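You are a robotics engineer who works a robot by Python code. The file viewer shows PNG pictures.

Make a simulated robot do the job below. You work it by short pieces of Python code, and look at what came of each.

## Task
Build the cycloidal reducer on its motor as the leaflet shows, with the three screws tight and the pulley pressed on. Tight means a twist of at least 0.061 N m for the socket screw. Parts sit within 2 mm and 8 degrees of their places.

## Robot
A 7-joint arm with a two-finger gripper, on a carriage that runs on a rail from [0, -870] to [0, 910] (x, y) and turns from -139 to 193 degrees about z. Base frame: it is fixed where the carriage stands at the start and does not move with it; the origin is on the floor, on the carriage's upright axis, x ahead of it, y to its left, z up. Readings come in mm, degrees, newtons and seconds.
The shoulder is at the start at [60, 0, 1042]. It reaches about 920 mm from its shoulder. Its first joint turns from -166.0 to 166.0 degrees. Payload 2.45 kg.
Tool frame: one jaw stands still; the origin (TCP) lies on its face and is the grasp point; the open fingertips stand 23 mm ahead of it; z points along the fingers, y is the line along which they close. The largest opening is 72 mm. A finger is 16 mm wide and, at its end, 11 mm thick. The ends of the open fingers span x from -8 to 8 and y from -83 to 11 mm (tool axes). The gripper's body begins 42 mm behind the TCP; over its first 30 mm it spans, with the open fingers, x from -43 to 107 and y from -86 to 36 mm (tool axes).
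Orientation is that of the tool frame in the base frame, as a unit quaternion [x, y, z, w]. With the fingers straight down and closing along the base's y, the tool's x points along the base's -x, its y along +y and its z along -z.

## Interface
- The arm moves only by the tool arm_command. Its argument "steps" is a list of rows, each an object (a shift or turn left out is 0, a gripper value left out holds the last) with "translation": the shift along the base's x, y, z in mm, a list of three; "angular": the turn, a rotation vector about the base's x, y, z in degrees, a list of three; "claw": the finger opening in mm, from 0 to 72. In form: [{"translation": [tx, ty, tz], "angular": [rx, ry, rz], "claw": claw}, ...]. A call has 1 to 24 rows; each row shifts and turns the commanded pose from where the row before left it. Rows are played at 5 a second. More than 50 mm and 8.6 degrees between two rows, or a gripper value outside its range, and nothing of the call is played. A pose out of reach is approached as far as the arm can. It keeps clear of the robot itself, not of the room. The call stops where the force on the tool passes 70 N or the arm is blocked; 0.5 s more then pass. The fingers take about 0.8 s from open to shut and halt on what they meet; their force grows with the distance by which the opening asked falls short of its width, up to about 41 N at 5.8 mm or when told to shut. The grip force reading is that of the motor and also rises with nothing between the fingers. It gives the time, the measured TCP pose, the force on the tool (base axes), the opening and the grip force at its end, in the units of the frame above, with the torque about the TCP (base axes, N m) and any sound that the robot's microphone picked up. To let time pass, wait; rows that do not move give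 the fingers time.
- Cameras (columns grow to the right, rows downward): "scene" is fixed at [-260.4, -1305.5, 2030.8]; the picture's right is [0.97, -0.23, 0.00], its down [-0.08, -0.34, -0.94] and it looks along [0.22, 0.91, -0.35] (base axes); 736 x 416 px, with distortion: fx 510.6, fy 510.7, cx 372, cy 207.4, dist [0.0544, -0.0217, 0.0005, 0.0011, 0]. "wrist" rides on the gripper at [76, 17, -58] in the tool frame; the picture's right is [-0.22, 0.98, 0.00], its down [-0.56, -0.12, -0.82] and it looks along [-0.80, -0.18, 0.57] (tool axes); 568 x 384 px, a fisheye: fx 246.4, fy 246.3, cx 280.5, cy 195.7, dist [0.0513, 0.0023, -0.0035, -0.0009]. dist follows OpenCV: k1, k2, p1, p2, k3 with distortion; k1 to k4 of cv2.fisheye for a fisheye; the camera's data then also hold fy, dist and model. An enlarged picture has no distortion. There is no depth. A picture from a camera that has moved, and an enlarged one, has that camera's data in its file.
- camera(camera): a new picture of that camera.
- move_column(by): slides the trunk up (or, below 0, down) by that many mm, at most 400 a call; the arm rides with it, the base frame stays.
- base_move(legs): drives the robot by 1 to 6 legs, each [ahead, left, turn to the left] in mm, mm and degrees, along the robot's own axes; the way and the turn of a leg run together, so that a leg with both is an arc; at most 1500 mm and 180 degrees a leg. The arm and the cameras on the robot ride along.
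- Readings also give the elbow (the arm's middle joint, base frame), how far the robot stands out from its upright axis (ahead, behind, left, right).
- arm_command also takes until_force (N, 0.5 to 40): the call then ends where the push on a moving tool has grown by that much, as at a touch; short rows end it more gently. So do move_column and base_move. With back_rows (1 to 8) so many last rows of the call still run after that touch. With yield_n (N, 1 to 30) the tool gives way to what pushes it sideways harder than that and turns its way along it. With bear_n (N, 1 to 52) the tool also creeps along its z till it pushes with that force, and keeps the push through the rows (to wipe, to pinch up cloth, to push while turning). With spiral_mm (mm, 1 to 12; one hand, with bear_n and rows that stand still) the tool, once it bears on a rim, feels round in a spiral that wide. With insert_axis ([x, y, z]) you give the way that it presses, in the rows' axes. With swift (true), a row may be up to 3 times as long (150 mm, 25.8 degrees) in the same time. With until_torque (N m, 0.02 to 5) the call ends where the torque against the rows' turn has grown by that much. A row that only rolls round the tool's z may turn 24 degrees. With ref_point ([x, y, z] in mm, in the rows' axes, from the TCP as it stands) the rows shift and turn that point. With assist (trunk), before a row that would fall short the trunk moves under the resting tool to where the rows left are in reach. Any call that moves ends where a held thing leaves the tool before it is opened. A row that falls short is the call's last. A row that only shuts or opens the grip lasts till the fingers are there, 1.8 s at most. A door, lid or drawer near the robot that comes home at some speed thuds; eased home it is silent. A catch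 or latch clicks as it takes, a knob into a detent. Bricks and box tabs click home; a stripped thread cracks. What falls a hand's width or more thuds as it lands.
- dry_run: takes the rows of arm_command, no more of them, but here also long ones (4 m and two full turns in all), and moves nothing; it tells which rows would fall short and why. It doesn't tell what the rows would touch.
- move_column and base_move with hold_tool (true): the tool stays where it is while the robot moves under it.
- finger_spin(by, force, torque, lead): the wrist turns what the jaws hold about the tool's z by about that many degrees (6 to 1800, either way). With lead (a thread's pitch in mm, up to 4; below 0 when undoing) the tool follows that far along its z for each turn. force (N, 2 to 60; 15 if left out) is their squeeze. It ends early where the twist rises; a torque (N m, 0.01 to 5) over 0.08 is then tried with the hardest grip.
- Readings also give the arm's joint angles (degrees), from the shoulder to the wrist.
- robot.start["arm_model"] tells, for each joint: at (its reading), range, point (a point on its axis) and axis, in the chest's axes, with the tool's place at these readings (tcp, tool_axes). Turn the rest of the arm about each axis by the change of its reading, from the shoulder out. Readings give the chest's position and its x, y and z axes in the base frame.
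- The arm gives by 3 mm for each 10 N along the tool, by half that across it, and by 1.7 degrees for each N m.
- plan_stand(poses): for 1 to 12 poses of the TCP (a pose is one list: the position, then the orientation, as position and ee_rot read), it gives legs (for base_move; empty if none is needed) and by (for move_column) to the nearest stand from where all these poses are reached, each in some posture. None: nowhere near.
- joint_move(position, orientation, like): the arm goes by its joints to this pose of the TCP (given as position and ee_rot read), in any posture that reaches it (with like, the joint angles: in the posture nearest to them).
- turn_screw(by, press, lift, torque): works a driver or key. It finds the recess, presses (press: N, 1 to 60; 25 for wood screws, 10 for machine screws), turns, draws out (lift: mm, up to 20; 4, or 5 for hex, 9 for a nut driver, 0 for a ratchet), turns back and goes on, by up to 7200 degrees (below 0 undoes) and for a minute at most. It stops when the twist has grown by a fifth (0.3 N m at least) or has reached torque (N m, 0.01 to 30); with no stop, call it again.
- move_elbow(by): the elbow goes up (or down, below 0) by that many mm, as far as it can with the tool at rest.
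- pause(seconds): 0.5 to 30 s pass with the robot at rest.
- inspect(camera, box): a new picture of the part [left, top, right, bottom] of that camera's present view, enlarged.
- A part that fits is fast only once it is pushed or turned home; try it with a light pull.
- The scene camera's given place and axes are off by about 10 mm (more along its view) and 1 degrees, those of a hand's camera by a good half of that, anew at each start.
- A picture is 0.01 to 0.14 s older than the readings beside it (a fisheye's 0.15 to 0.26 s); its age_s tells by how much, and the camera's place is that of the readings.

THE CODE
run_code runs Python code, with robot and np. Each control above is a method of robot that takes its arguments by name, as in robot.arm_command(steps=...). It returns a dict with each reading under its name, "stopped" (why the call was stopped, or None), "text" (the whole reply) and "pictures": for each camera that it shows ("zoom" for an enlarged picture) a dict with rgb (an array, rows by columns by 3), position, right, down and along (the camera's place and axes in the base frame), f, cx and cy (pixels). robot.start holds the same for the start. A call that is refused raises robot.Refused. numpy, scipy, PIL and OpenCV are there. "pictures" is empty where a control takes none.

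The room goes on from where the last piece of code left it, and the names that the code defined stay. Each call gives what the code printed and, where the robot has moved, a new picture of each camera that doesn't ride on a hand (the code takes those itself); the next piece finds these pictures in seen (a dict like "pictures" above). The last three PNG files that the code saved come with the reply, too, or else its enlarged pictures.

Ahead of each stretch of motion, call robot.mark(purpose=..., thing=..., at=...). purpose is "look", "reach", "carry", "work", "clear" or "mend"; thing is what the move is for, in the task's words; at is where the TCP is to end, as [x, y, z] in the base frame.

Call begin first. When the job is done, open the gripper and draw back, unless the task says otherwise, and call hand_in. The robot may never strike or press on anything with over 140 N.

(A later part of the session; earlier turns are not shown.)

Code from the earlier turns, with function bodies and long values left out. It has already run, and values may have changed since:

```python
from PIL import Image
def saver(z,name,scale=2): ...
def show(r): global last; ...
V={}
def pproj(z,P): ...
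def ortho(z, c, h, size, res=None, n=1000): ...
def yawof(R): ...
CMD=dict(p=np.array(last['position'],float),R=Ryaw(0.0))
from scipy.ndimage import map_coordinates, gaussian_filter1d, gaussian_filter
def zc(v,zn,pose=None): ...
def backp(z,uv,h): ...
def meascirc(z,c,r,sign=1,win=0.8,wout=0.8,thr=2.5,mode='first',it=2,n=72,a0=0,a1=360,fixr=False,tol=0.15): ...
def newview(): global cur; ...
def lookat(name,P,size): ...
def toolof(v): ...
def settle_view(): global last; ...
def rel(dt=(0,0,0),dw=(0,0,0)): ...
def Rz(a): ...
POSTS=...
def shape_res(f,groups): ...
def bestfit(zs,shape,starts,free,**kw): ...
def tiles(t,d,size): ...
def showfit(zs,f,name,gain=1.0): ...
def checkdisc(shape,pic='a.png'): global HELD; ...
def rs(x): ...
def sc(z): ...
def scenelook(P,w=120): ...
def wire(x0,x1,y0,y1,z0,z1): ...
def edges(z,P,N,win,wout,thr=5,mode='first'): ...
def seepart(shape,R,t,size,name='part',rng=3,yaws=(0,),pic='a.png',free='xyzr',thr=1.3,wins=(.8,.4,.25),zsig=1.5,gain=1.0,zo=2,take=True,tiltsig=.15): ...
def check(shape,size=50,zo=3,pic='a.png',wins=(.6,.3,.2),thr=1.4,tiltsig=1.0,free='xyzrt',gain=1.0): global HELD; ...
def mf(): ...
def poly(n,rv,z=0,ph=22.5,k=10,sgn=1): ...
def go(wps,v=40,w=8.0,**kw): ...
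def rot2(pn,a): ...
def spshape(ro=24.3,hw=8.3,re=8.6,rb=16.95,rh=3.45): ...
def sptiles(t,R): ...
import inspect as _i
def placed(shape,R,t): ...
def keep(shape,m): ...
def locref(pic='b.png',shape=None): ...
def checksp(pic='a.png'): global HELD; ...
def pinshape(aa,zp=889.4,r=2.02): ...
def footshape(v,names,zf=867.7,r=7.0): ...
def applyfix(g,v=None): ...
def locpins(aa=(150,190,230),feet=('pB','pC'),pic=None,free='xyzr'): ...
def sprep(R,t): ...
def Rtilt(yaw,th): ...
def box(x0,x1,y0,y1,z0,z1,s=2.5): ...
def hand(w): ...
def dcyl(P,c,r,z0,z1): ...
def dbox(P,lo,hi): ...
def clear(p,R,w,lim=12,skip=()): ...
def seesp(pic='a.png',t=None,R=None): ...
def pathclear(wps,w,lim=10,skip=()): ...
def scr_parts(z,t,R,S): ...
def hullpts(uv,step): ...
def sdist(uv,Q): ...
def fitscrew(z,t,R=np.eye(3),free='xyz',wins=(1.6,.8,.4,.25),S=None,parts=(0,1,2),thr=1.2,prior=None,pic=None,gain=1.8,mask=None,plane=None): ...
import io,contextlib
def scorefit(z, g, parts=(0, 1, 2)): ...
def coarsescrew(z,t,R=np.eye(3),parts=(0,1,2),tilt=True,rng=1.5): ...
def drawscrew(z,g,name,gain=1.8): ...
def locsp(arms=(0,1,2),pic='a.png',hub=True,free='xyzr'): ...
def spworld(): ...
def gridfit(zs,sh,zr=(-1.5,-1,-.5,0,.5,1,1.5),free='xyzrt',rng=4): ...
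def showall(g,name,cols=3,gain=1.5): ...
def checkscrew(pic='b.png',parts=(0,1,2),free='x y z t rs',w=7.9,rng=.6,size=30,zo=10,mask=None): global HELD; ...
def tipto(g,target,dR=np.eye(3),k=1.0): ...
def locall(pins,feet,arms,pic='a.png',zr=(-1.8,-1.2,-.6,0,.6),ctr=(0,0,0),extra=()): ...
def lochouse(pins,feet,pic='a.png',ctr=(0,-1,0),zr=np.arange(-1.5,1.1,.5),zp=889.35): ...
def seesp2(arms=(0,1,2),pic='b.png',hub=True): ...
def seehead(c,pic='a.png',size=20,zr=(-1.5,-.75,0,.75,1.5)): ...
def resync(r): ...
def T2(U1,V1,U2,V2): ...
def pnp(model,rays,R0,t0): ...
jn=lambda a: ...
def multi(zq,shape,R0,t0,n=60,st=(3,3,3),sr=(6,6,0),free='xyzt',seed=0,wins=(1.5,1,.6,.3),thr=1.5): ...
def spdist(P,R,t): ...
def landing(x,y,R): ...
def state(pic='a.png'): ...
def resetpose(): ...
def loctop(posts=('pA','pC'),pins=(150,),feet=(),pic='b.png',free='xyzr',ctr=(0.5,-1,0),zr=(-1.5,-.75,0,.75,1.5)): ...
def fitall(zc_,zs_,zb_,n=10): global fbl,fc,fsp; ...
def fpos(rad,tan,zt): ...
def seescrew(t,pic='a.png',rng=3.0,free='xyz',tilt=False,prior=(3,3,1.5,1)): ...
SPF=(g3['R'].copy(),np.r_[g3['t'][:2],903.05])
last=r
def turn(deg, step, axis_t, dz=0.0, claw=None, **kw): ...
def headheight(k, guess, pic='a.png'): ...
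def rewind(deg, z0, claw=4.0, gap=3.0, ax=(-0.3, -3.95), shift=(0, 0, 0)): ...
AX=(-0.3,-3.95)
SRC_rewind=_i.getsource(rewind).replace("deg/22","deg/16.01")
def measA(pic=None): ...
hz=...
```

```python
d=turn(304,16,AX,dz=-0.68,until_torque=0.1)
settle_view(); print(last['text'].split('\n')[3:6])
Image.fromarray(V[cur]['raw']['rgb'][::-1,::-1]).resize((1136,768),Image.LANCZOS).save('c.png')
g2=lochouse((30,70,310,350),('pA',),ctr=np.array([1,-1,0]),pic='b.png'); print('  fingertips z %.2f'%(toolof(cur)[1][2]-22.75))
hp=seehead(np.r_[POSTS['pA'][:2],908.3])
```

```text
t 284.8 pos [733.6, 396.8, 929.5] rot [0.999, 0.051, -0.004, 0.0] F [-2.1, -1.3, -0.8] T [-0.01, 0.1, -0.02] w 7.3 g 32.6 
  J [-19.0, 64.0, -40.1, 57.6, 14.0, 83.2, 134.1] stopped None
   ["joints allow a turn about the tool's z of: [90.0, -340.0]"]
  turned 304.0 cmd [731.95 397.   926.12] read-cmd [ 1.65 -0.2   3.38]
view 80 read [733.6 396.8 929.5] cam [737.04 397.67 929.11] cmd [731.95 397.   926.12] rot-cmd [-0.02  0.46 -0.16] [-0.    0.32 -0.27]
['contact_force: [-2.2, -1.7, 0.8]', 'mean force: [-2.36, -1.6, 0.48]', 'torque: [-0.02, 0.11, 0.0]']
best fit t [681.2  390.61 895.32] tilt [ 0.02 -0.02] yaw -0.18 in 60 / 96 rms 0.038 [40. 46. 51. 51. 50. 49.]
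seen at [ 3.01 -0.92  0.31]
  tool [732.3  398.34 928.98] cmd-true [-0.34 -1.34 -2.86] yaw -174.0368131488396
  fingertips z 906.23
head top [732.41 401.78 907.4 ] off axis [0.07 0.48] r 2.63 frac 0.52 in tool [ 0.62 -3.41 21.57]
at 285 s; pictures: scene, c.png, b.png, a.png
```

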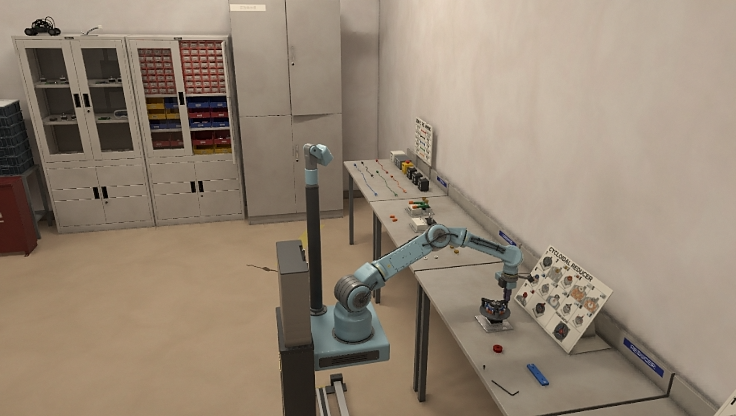

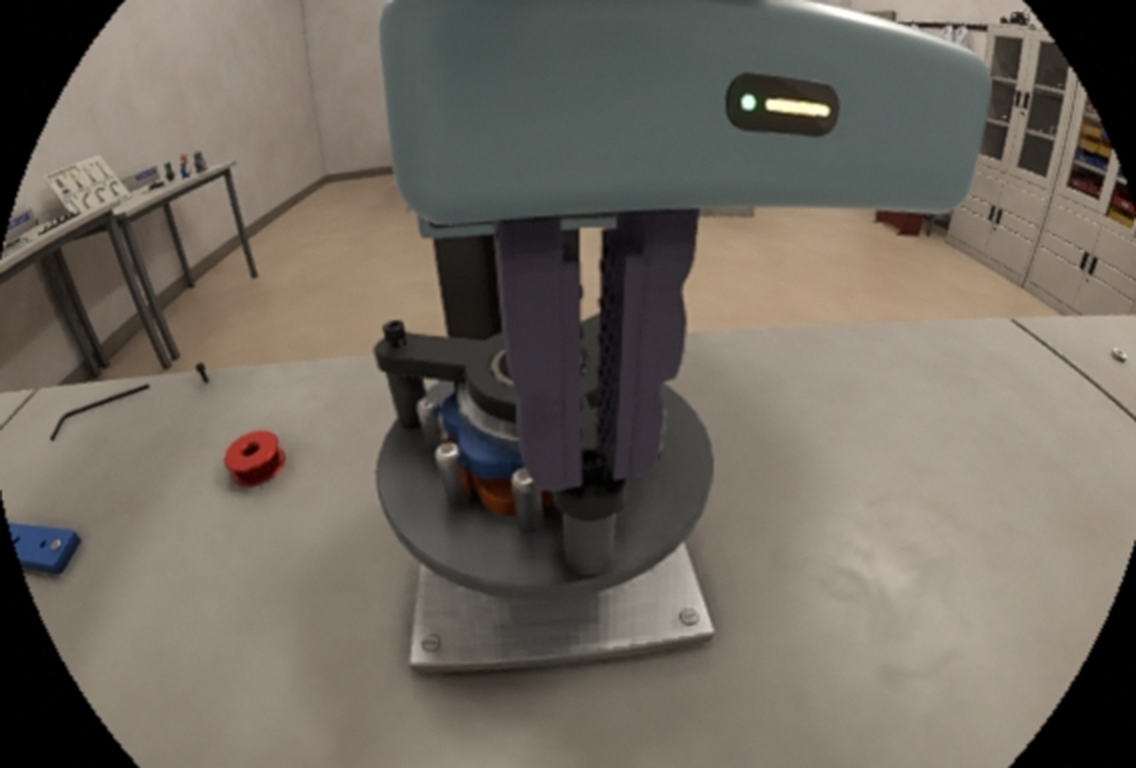

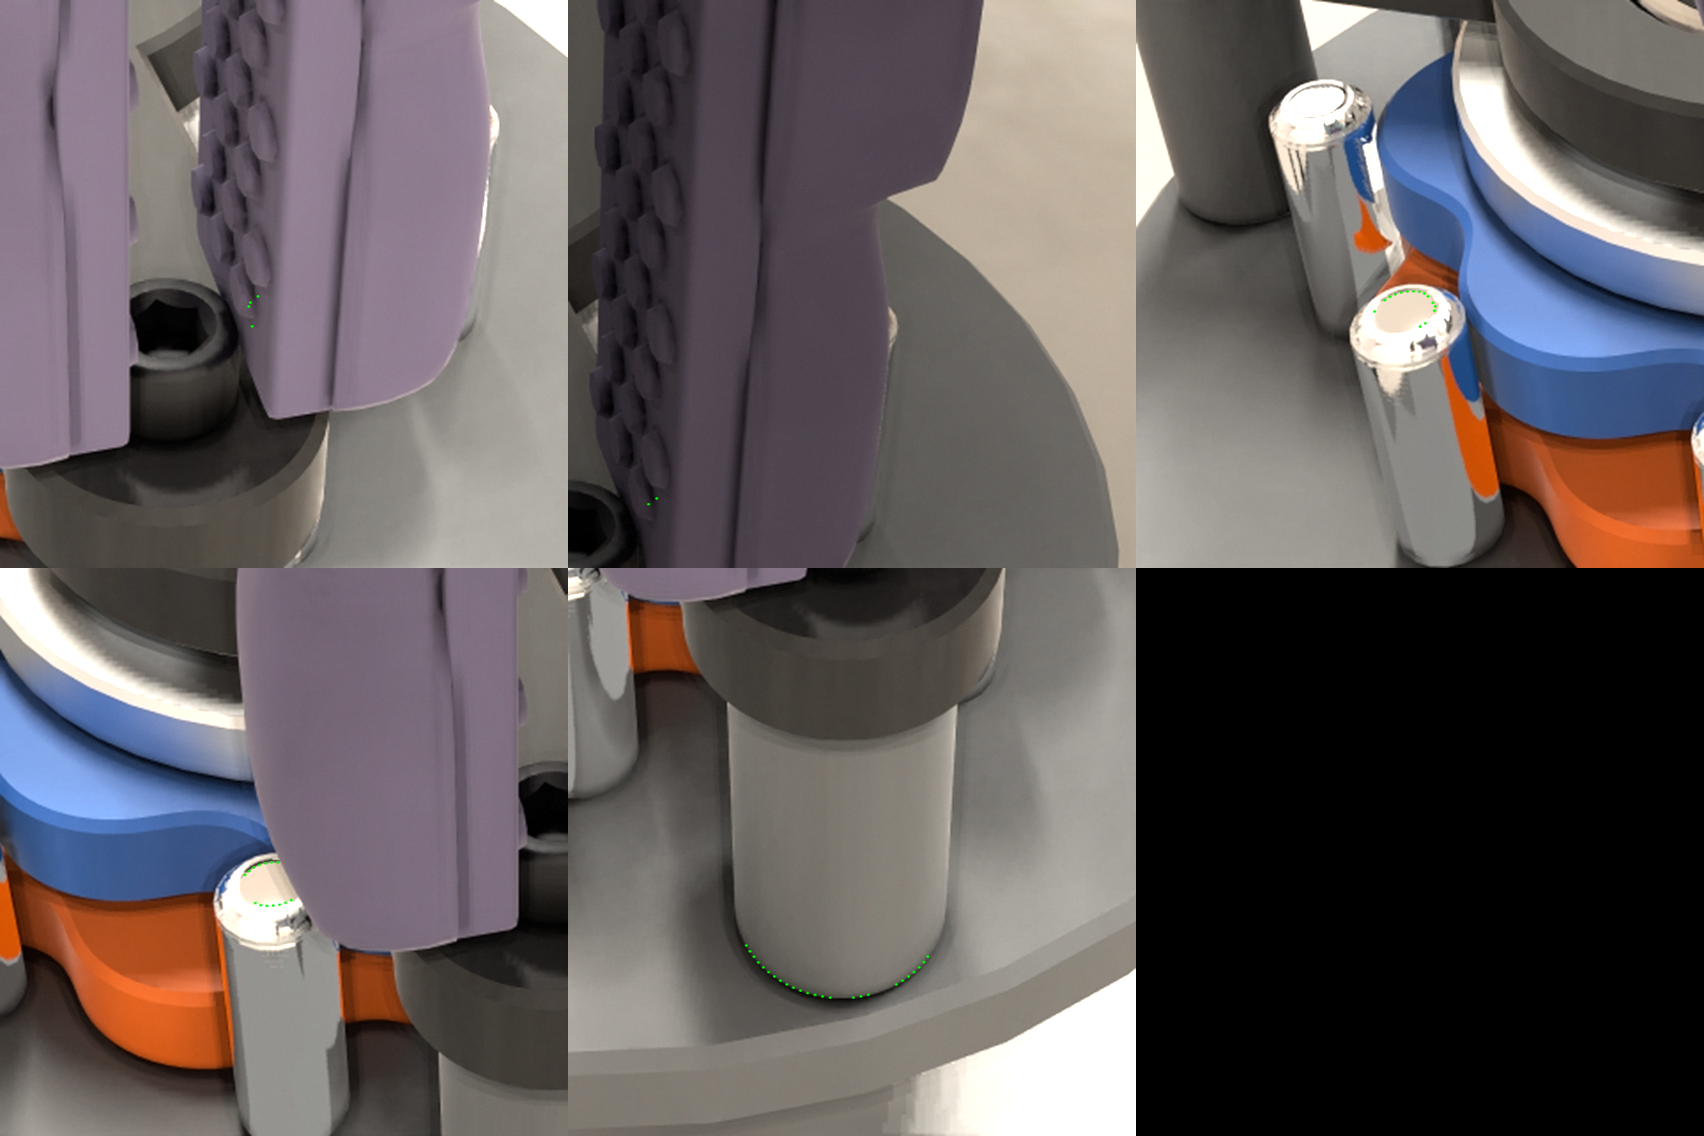

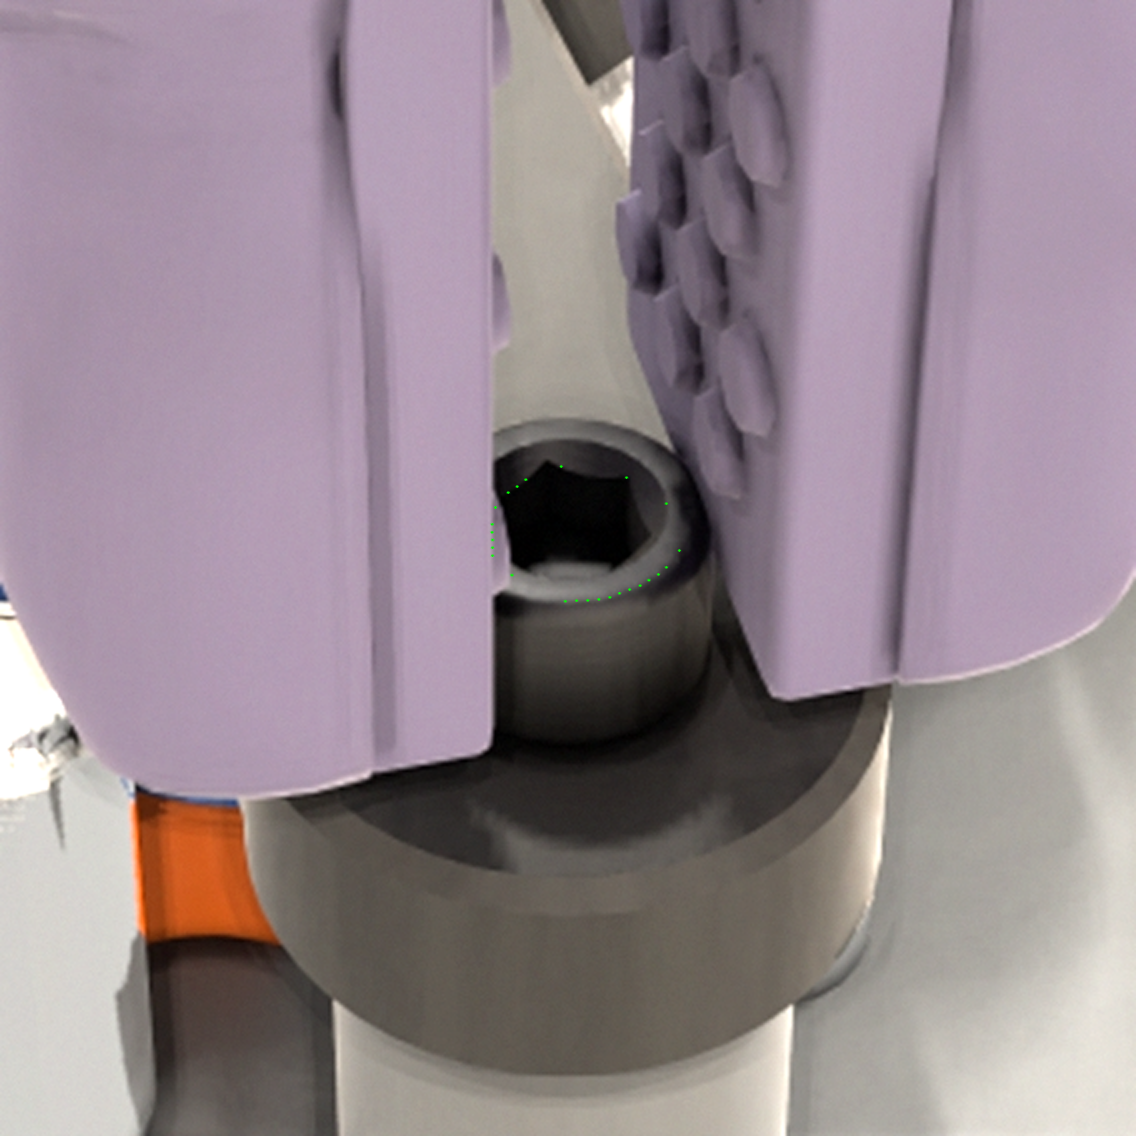

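```python
rewind(208,CMD['p'][2]-1.6,claw=None)
settle_view(); print(last['text'].split('\n')[3:6])
g2=locall((310,350,70),(),(0,),ctr=np.array([1,-1,0]),zr=(-1,0,1),pic=None,extra=[lookat('hub',SPF[1],56)]); print('  fingertips z %.2f'%(toolof(cur)[1][2]-22.75))
hp=seehead(np.r_[POSTS['pA'][:2],908.3],zr=(-.5,0,.5))
```

```text
t 289.0 pos [729.7, 403.7, 928.0] rot [-0.295, 0.955, 0.0, 0.002] F [0.5, 0.1, 0.1] T [-0.01, 0.02, 0.03] w 14.1 g 0.1 
  J [0.1, 58.1, 7.8, 59.7, -27.9, 73.3, -47.0] stopped None
   ["joints allow a turn about the tool's z of: [300.0, -140.0]"]
  cmd [728.79 404.   924.52] read-cmd [ 0.91 -0.3   3.48]
view 81 read [729.8 403.6 927.8] cam [730.47 403.84 927.74] cmd [728.79 404.   924.52] rot-cmd [ 0.1  -0.33  0.08] [ 0.05 -0.26 -0.03]
['contact_force: [-0.4, -0.3, -0.5]', 'mean force: [-0.31, -0.03, -0.43]', 'torque: [0.03, 0.01, -0.02]']
best fit t [678.78 390.53 894.72] tilt [-0.1 -1.4] yaw -0.37 in 284 / 363 rms 0.060 [189. 189. 187.]
seen at [ 0.6  -1.01 -0.29]
  tool [730.24 405.01 926.82] cmd-true [-1.45 -1.01 -2.3 ]
  fingertips z 904.07
head top [732.38 401.17 908.  ] off axis [ 0.05 -0.13] r 2.70 frac 0.81 in tool [ 0.13 -4.63 18.76]
at 290 s; pictures: scene, a.png
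```

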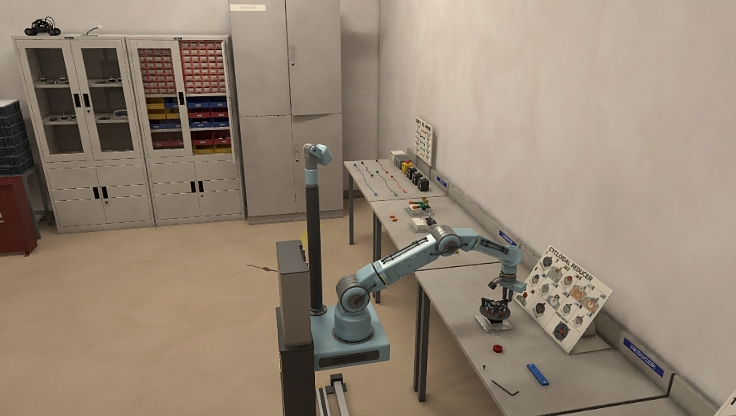

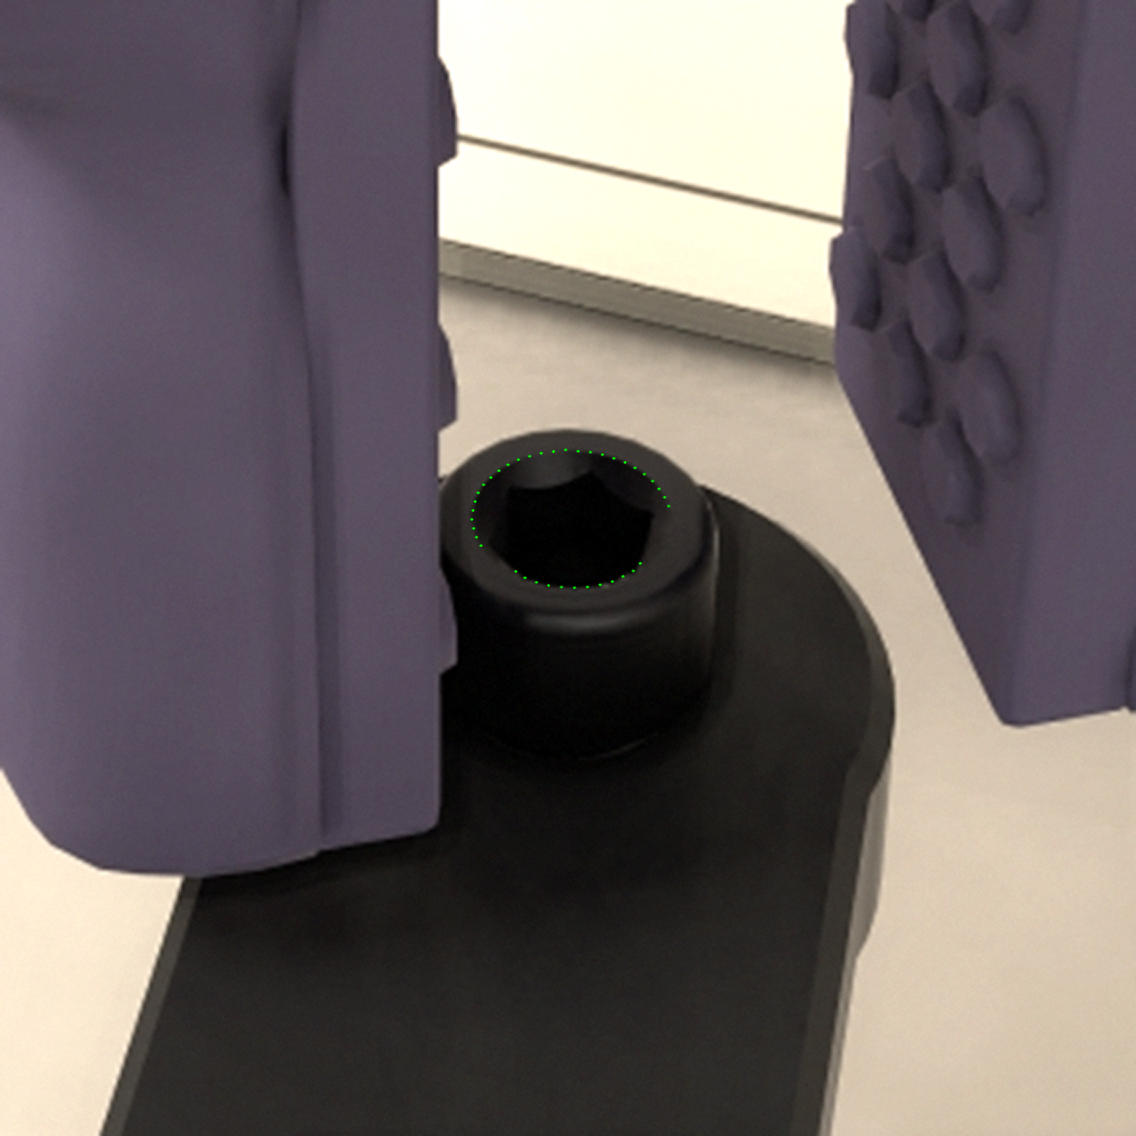

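```python
def twist(n=3):
    # twist about the screw's axis, averaged over a few readings at rest
    v=[]
    for i in range(n):
        r=robot.pause(seconds=0.5); T=np.array(r['torque']); F=np.array(r['contact_force']); a=CMD['R']@np.array([0,-3.6,0])/1000
        v.append((T-np.cross(a,F))[2])
    print('  twist',np.round(v,3),'F',F); return float(np.mean(v))
go([(rel((0,-0.3,0)),None,0.0),(rel((0,-0.3,0)),None,0.0),(rel((0,-0.3,0)),None,0.0)])
AX=(0,-3.8)
d=turn(144,6,AX,dz=-0.25,until_torque=0.12)
tw=twist()
newview(); saver(lookat('scr',np.r_[POSTS['pA'][:2],906],24),'a.png')
```

```text
t 290.7 pos [731.0, 402.3, 927.4] rot [-0.293, 0.956, -0.001, 0.002] F [-1.1, -2.9, -0.3] T [-0.04, -0.1, -0.03] w 8.4 g 41.2 
  J [0.1, 58.3, 7.7, 59.3, -28.0, 73.7, -47.0] stopped None
   ['mean force: [-0.77, -2.56, 0.06]', "joints allow a turn about the tool's z of: [300.0, -140.0]"]
  cmd [728.95 403.75 924.52] read-cmd [ 2.05 -1.45  2.88]
t 295.9 pos [735.7, 399.2, 927.3] rot [0.819, 0.574, -0.001, 0.0] F [-0.3, -0.9, -0.2] T [-0.08, 0.02, 0.0] w 8.4 g 40.6 
  J [-13.5, 61.3, -25.3, 57.0, 1.9, 78.2, 78.7] stopped None
   ["joints allow a turn about the tool's z of: [150.0, -280.0]"]
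  turned 144.0 cmd [734.65 399.3  924.27] read-cmd [ 1.05 -0.1   3.03]
  twist [ 0.01  0.02 -0.03] F [-1.4 -0.3 -0.2]
view 82 read [735.7 399.2 927.3] cam [738.7  402.17 928.96] cmd [734.65 399.3  924.27] rot-cmd [-0.07  0.09  0.05] [ 0.12 -0.01 -0.09]
at 297 s; pictures: scene, a.png
```

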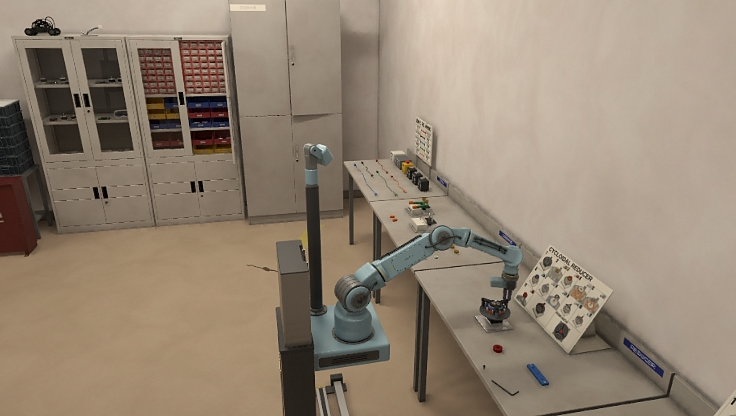

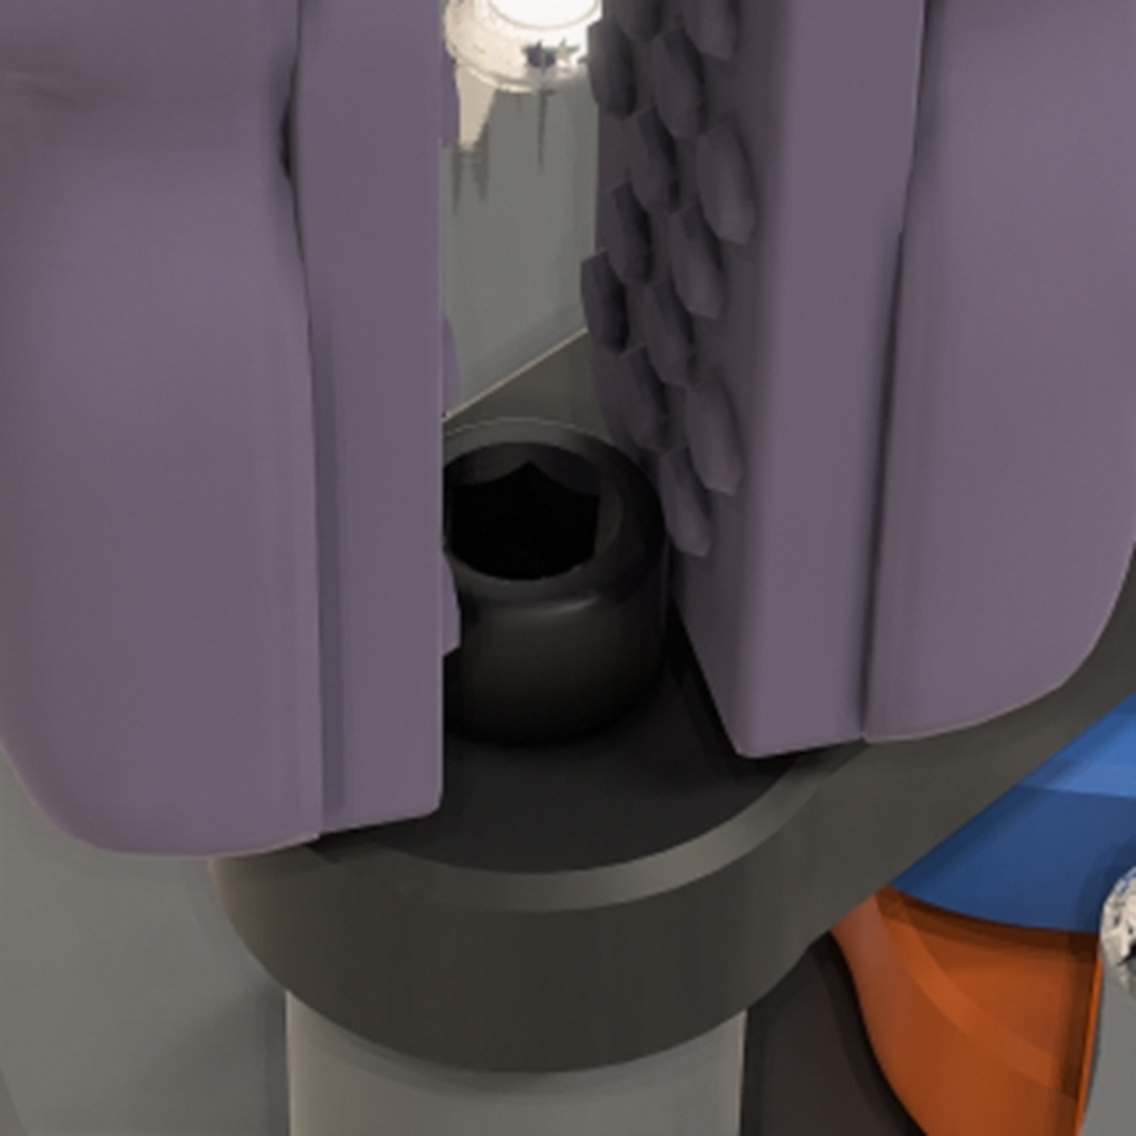

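```python
def hexang(v,k,ztop,name='scr',pic=None):
    z=zc(v,name); c=np.r_[POSTS[k][:2],ztop]; best=None
    for dz in (-1,-.5,0,.5,1):
        for dx,dy in ((0,0),(.8,0),(-.8,0),(0,.8),(0,-.8)):
            m=meascirc(z,c+[dx,dy,dz],2.76,-1,.5,.5,1.0,mode='max',n=48)
            if m and abs(m['r']-2.76)<.1 and (best is None or m['frac']>best['frac']): best=m
    c=best['c']; im=ortho(z,c[:2],c[2],9,n=450)
    # the socket's far corners: dark reach along each bearing on the far side
    g=np.log(gaussian_filter(z['rgb'].astype(float).mean(2),.7)+3); d=c[:2]-z['position'][:2]; a0=np.degrees(np.arctan2(d[1],d[0]))
    A=a0+np.arange(-62,62,1.); rr=np.arange(.5,2.7,.02); P=c+np.stack([np.outer(np.cos(np.radians(A)),rr),np.outer(np.sin(np.radians(A)),rr),np.zeros((len(A),len(rr)))],-1)
    uv=pproj(z,P.reshape(-1,3)); pr=map_coordinates(g,[uv[:,1],uv[:,0]],order=1).reshape(len(A),-1); e=rr[np.gradient(gaussian_filter(pr,(1,2)),axis=1).argmax(1)]
    # model: hexagon's top edge lies on the chamfer cone
    sc_=[]
    for ph in np.arange(0,60,.5):
        s=np.linspace(-1,1,21); out=[]
        for j in range(6):
            am=np.radians(ph+30+60*j); n=np.array([np.cos(am),np.sin(am)]); q=2.02*n+np.outer(s*2.02*np.tan(np.pi/6),[-n[1],n[0]]); r_=np.linalg.norm(q,axis=1)
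            out.append(np.c_[q+c[:2],c[2]-(2.76-r_)*.8])
        Q=backp(z,pproj(z,np.vstack(out)),c[2])-c; aq=(np.degrees(np.arctan2(Q[:,1],Q[:,0]))-a0+180)%360-180; rq=np.hypot(Q[:,0],Q[:,1]); o=np.argsort(aq)
        res=e-np.interp(A-a0,aq[o],rq[o]); res-=np.median(res); sc_.append(np.mean(np.minimum(np.abs(res),.2)))
    ph=np.arange(0,60,.5)[np.argmin(sc_)]; yw=yawof(toolof(v)[0])
    print('view',v,'corner at %.1f (world), %.1f from the hand; fit %.3f; frac %.2f'%(ph,(ph-yw)%60,min(sc_),best['frac'])); return ph,np.clip(im*2.2,0,255).astype(np.uint8)
ims=[hexang(v,'pA',zt)[1] for v,zt in ((78,909.6),(79,908.95),(80,908.3),(81,908.0),(82,908.0))]
Image.fromarray(np.hstack(ims)).save('a.png')
```

```text
view 78 corner at 11.0 (world), 0.7 from the hand; fit 0.057; frac 0.77
view 79 corner at 9.5 (world), 59.8 from the hand; fit 0.060; frac 0.73
view 80 corner at 17.0 (world), 11.0 from the hand; fit 0.116; frac 0.58
view 81 corner at 4.5 (world), 30.1 from the hand; fit 0.070; frac 0.81
view 82 corner at 50.5 (world), 40.5 from the hand; fit 0.029; frac 0.77
at 297 s; pictures: none, as the robot has not moved
```

```python
d=turn(24,3,AX,until_torque=0.07)
print(last['text'])
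settle_view(); lookat('scr',np.r_[POSTS['pA'][:2],906],22); ph,im=hexang(cur,'pA',908.0); saver(zc(cur,'scr'),'a.png')
```

```text
t 299.3 pos [734.8, 397.2, 926.6] rot [0.92, 0.391, -0.002, 0.001] F [0.7, -0.8, 0.1] T [0.0, 0.03, 0.05] w 8.4 g 40.8 
  J [-15.7, 62.3, -31.1, 57.0, 6.8, 79.9, 99.3] stopped None
   ["joints allow a turn about the tool's z of: [130.0, -300.0]"]
  turned 24.0 cmd [733.81 397.96 924.27] read-cmd [ 0.99 -0.76  2.33]
time: 299.3
position: [734.8, 397.2, 926.6]
ee_rot: [0.92, 0.391, -0.002, 0.001]
contact_force: [0.7, -0.8, 0.1]
torque: [0.0, 0.03, 0.05]
width: 8.4
gripper_force: 40.8
joint angles: [-15.7, 62.3, -31.1, 57.0, 6.8, 79.9, 99.3]
elbow: [425.3, 443.2, 1200.3]
joints allow a turn about the tool's z of: [130.0, -300.0]
trunk travel left (down, up): [-526.0, 64.0]
robot x, y, heading: [-3.5, 364.8, 0.3]
stands out: [831.0, 228.0, 760.0, 1441.0]
chest position: [0.7, 360.4, 1043.4]
chest axes: [[1.0, 0.0043, -0.0001], [-0.0043, 1.0, 0.0001], [0.0001, -0.0001, 1.0]]
view 83 read [734.8 397.2 926.6] cam [738.32 399.58 926.96] cmd [733.81 397.96 924.27] rot-cmd [-0.2   0.17  0.05] [-0.05  0.11 -0.02]
view 83 corner at 15.5 (world), 29.5 from the hand; fit 0.134; frac 0.46
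at 300 s; pictures: scene, a.png
```

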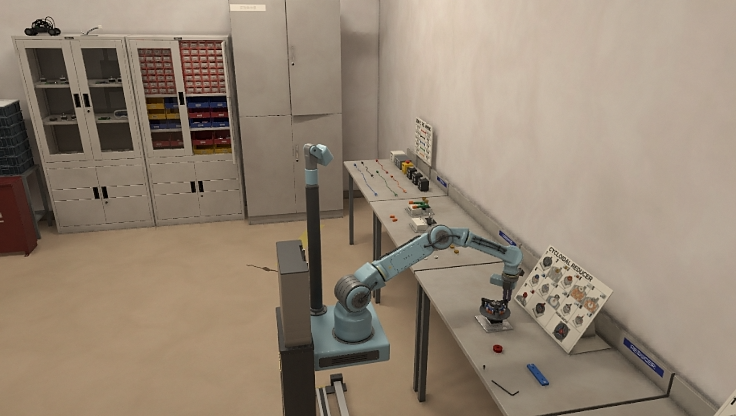

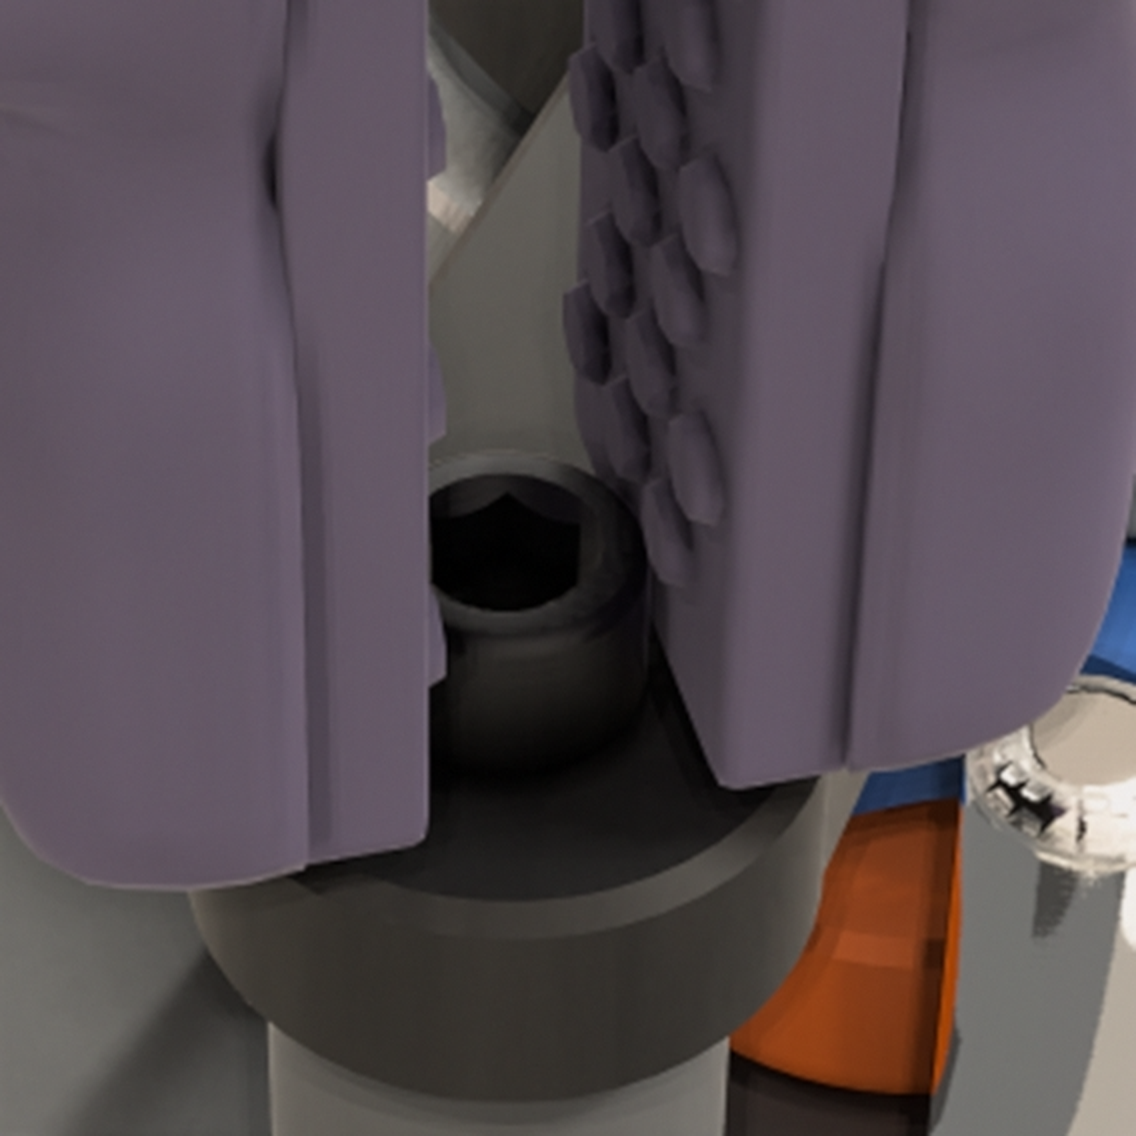

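```python
d=turn(60,4,AX,until_torque=0.10)
print(last['text'].split('\n')[3:6]); tw=twist()
newview(); lookat('scr',np.r_[POSTS['pA'][:2],906],22); saver(zc(cur,'scr'),'a.png')
```

```text
t 303.1 pos [731.3, 396.7, 927.5] rot [0.993, -0.121, 0.0, -0.001] F [3.1, 2.4, 0.4] T [0.06, -0.06, 0.05] w 7.5 g 41.1 
  J [-21.2, 65.3, -45.9, 58.8, 19.4, 84.0, 150.8] stopped None
   ["joints allow a turn about the tool's z of: [70.0, -360.0]"]
  turned 60.0 cmd [730.16 396.91 924.27] read-cmd [ 1.14 -0.21  3.23]
['contact_force: [3.1, 2.4, 0.4]', 'torque: [0.06, -0.06, 0.05]', 'width: 7.5']
  twist [ 0.   -0.03  0.03] F [4.9 2.2 0.2]
view 84 read [731.3 396.7 927.5] cam [736.59 395.86 927.18] cmd [730.16 396.91 924.27] rot-cmd [ 0.11 -0.01  0.11] [ 0.05 -0.3  -0.11]
at 305 s; pictures: scene, a.png
```

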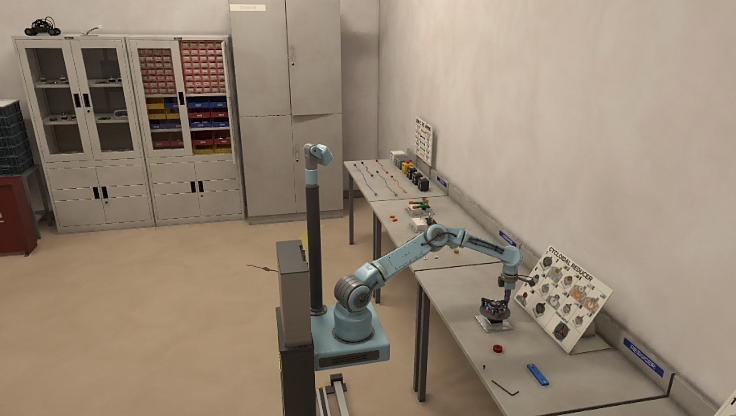

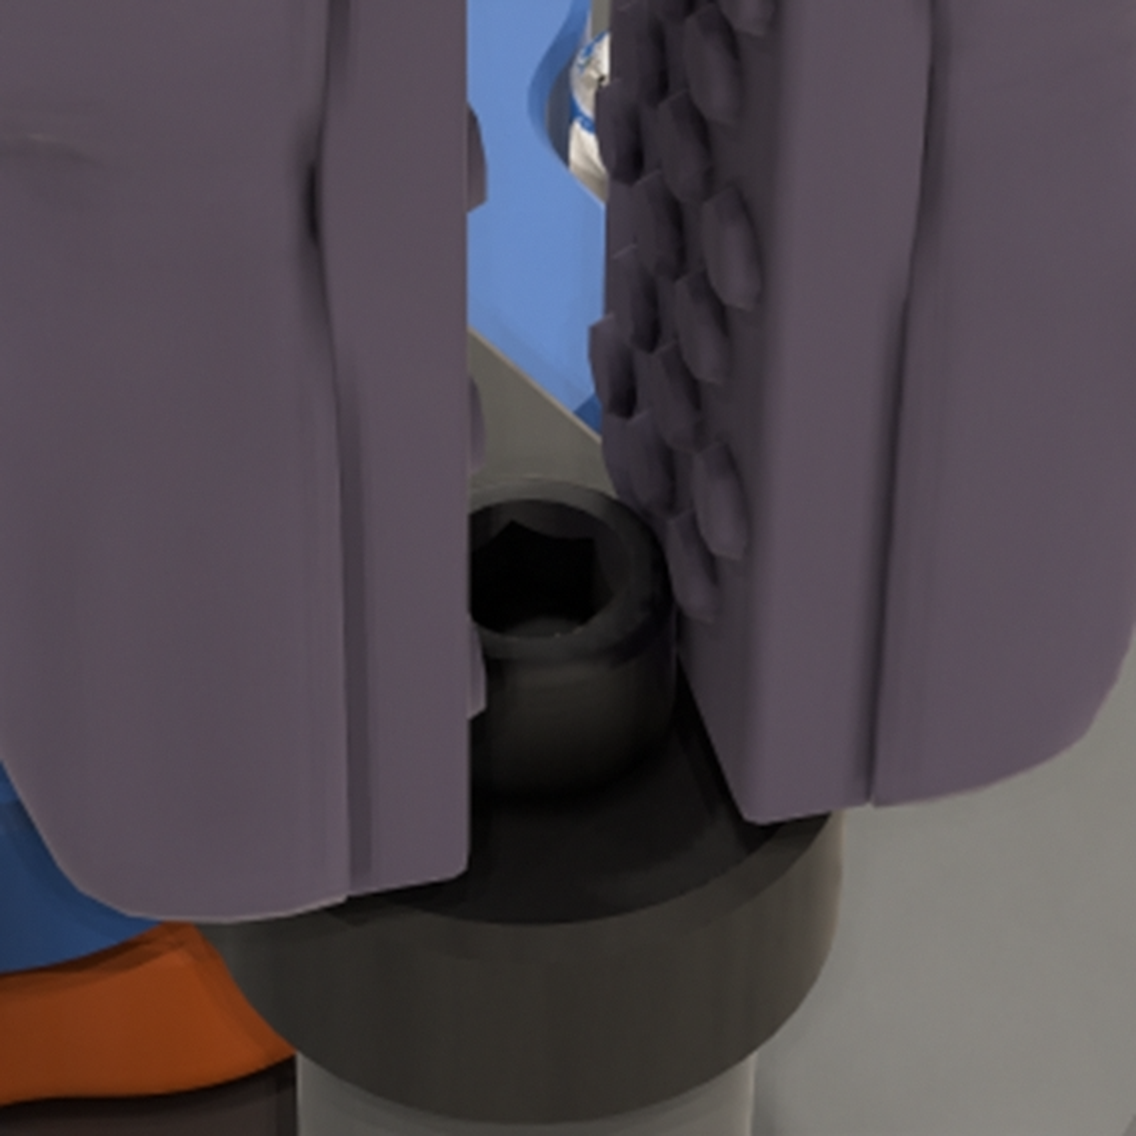

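```python
rewind(192,CMD['p'][2]-0.2,claw=0.0,ax=(0,-3.8))
settle_view(); lookat('scr',np.r_[POSTS['pA'][:2],906],22); saver(zc(cur,'scr'),'b.png')
d=turn(120,5,AX,dz=-0.1,until_torque=0.10)
print(last['text'].split('\n')[3:6]); tw=twist()
newview(); lookat('scr',np.r_[POSTS['pA'][:2],906],22); saver(zc(cur,'scr'),'a.png')
```

```text
t 309.3 pos [732.4, 402.2, 928.9] rot [0.016, 1.0, 0.0, -0.001] F [0.1, -3.2, -0.8] T [-0.13, -0.02, -0.03] w 7.5 g 40.3 
  J [-3.5, 58.7, -0.4, 57.9, -20.5, 74.8, -15.8] stopped None
   ['mean force: [0.13, -1.5, 0.18]', "joints allow a turn about the tool's z of: [260.0, -170.0]"]
  cmd [731.21 404.4  924.07] read-cmd [ 1.19 -2.2   4.83]
view 85 read [732.5 402.1 928.9] cam [733.3  402.66 928.54] cmd [731.21 404.4  924.07] rot-cmd [-0.12 -0.11  0.28] [-0.16 -0.07  0.22]
t 317.4 pos [734.8, 398.0, 927.7] rot [0.874, 0.486, -0.002, 0.001] F [-0.6, -1.6, 0.3] T [-0.13, 0.08, 0.11] w 7.5 g 40.5 
  J [-14.8, 61.8, -28.7, 57.0, 4.6, 79.3, 88.6] stopped None
   ["joints allow a turn about the tool's z of: [140.0, -290.0]"]
  turned 120.0 cmd [734.3  398.59 923.97] read-cmd [ 0.5  -0.59  3.73]
['contact_force: [-0.6, -1.6, 0.3]', 'torque: [-0.13, 0.08, 0.11]', 'width: 7.5']
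  twist [0.05 0.03 0.08] F [-0.3 -3.4  0.2]
view 86 read [734.8 398.  927.7] cam [738.2  401.17 927.78] cmd [734.3  398.59 923.97] rot-cmd [-0.21  0.14  0.15] [-0.23  0.06 -0.09]
at 319 s; pictures: scene, b.png, a.png
```

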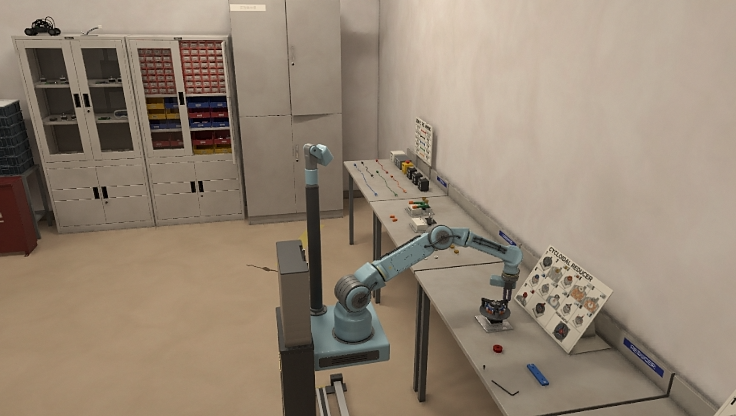

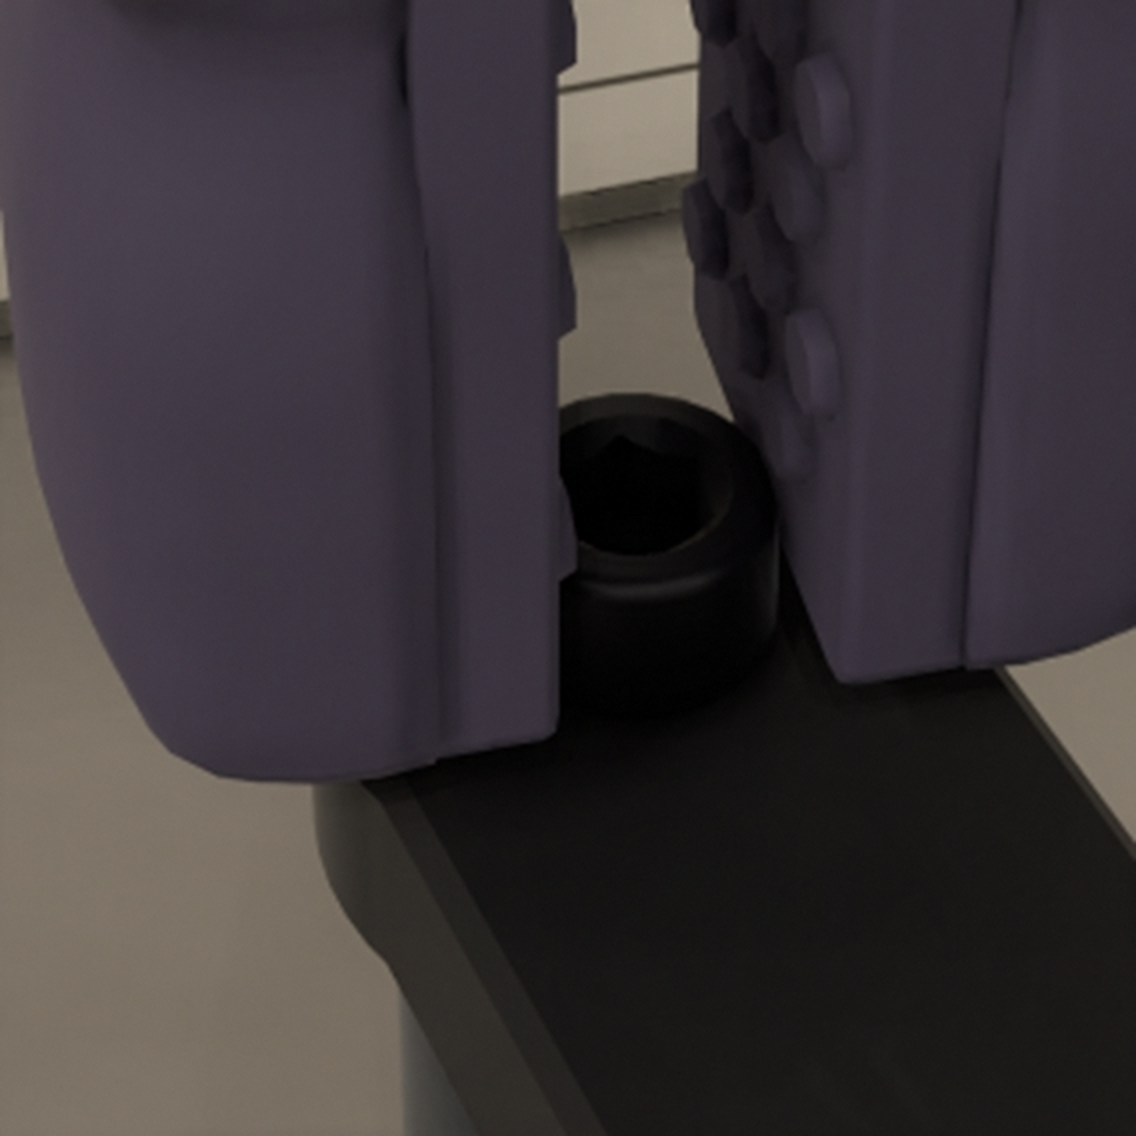

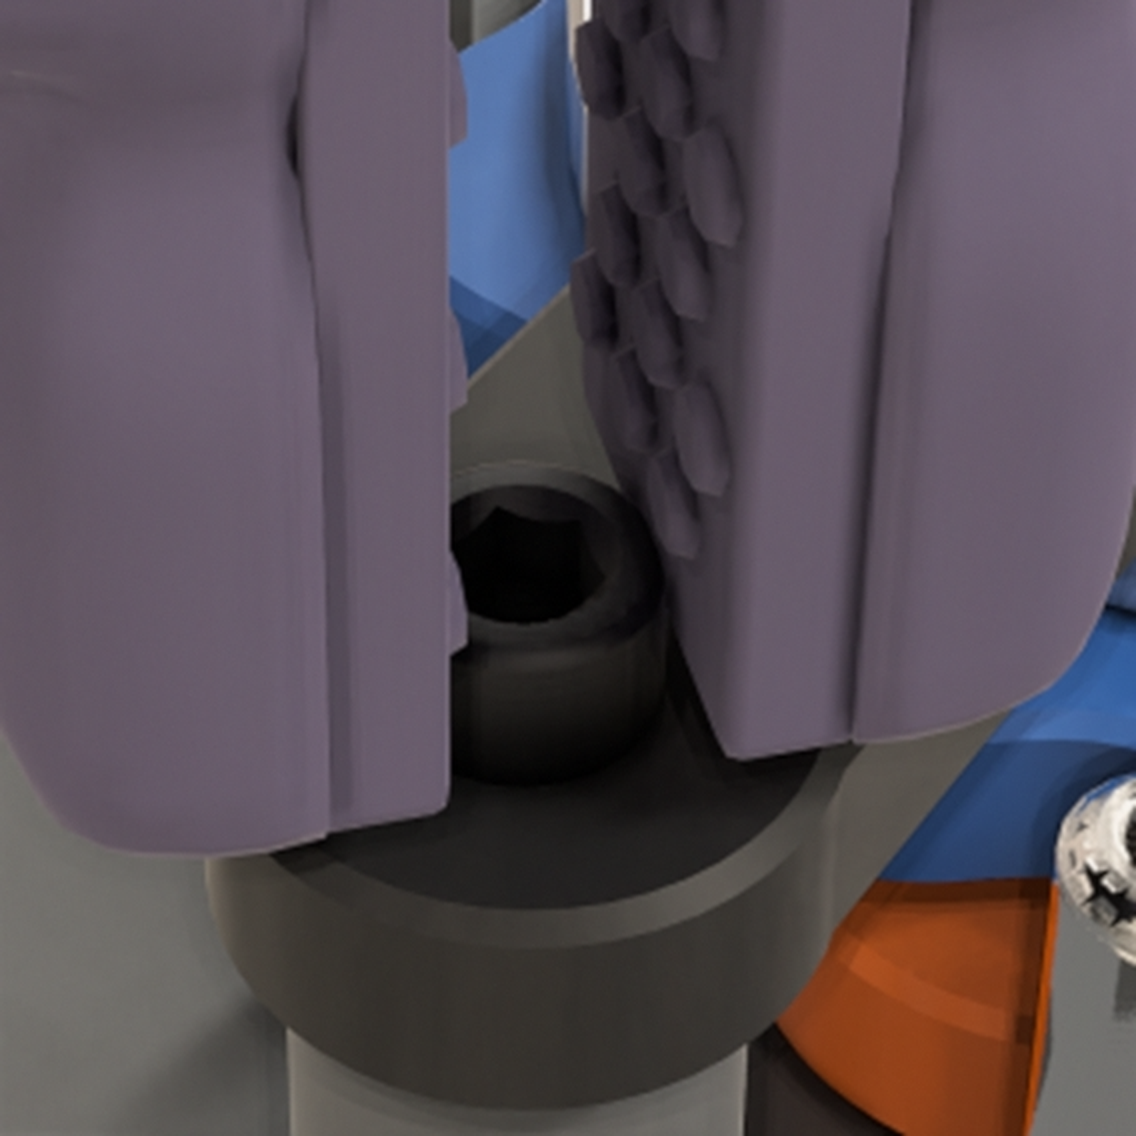

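```python
d=turn(30,3,AX,until_torque=0.08)
print(last['text'].split('\n')[3:6]); tw=twist(4)
newview(); lookat('scr',np.r_[POSTS['pA'][:2],906],22); saver(zc(cur,'scr'),'a.png')
```

```text
t 321.6 pos [734.0, 397.3, 929.9] rot [0.97, 0.244, -0.001, 0.0] F [0.3, -1.2, -0.3] T [0.02, 0.03, 0.06] w 7.5 g 41.0 
  J [-17.5, 63.0, -35.8, 57.6, 10.9, 81.1, 114.1] stopped None
   ["joints allow a turn about the tool's z of: [110.0, -320.0]"]
  turned 30.0 cmd [732.86 397.25 923.97] read-cmd [1.14 0.05 5.93]
['contact_force: [0.3, -1.2, -0.3]', 'torque: [0.02, 0.03, 0.06]', 'width: 7.5']
  twist [0.04 0.03 0.02 0.02] F [ 0.8  0.3 -0.3]
view 87 read [734.  397.3 929.9] cam [737.72 398.61 928.21] cmd [732.86 397.25 923.97] rot-cmd [-0.03  0.11  0.24] [0.01 0.01 0.15]
at 324 s; pictures: scene, a.png
```

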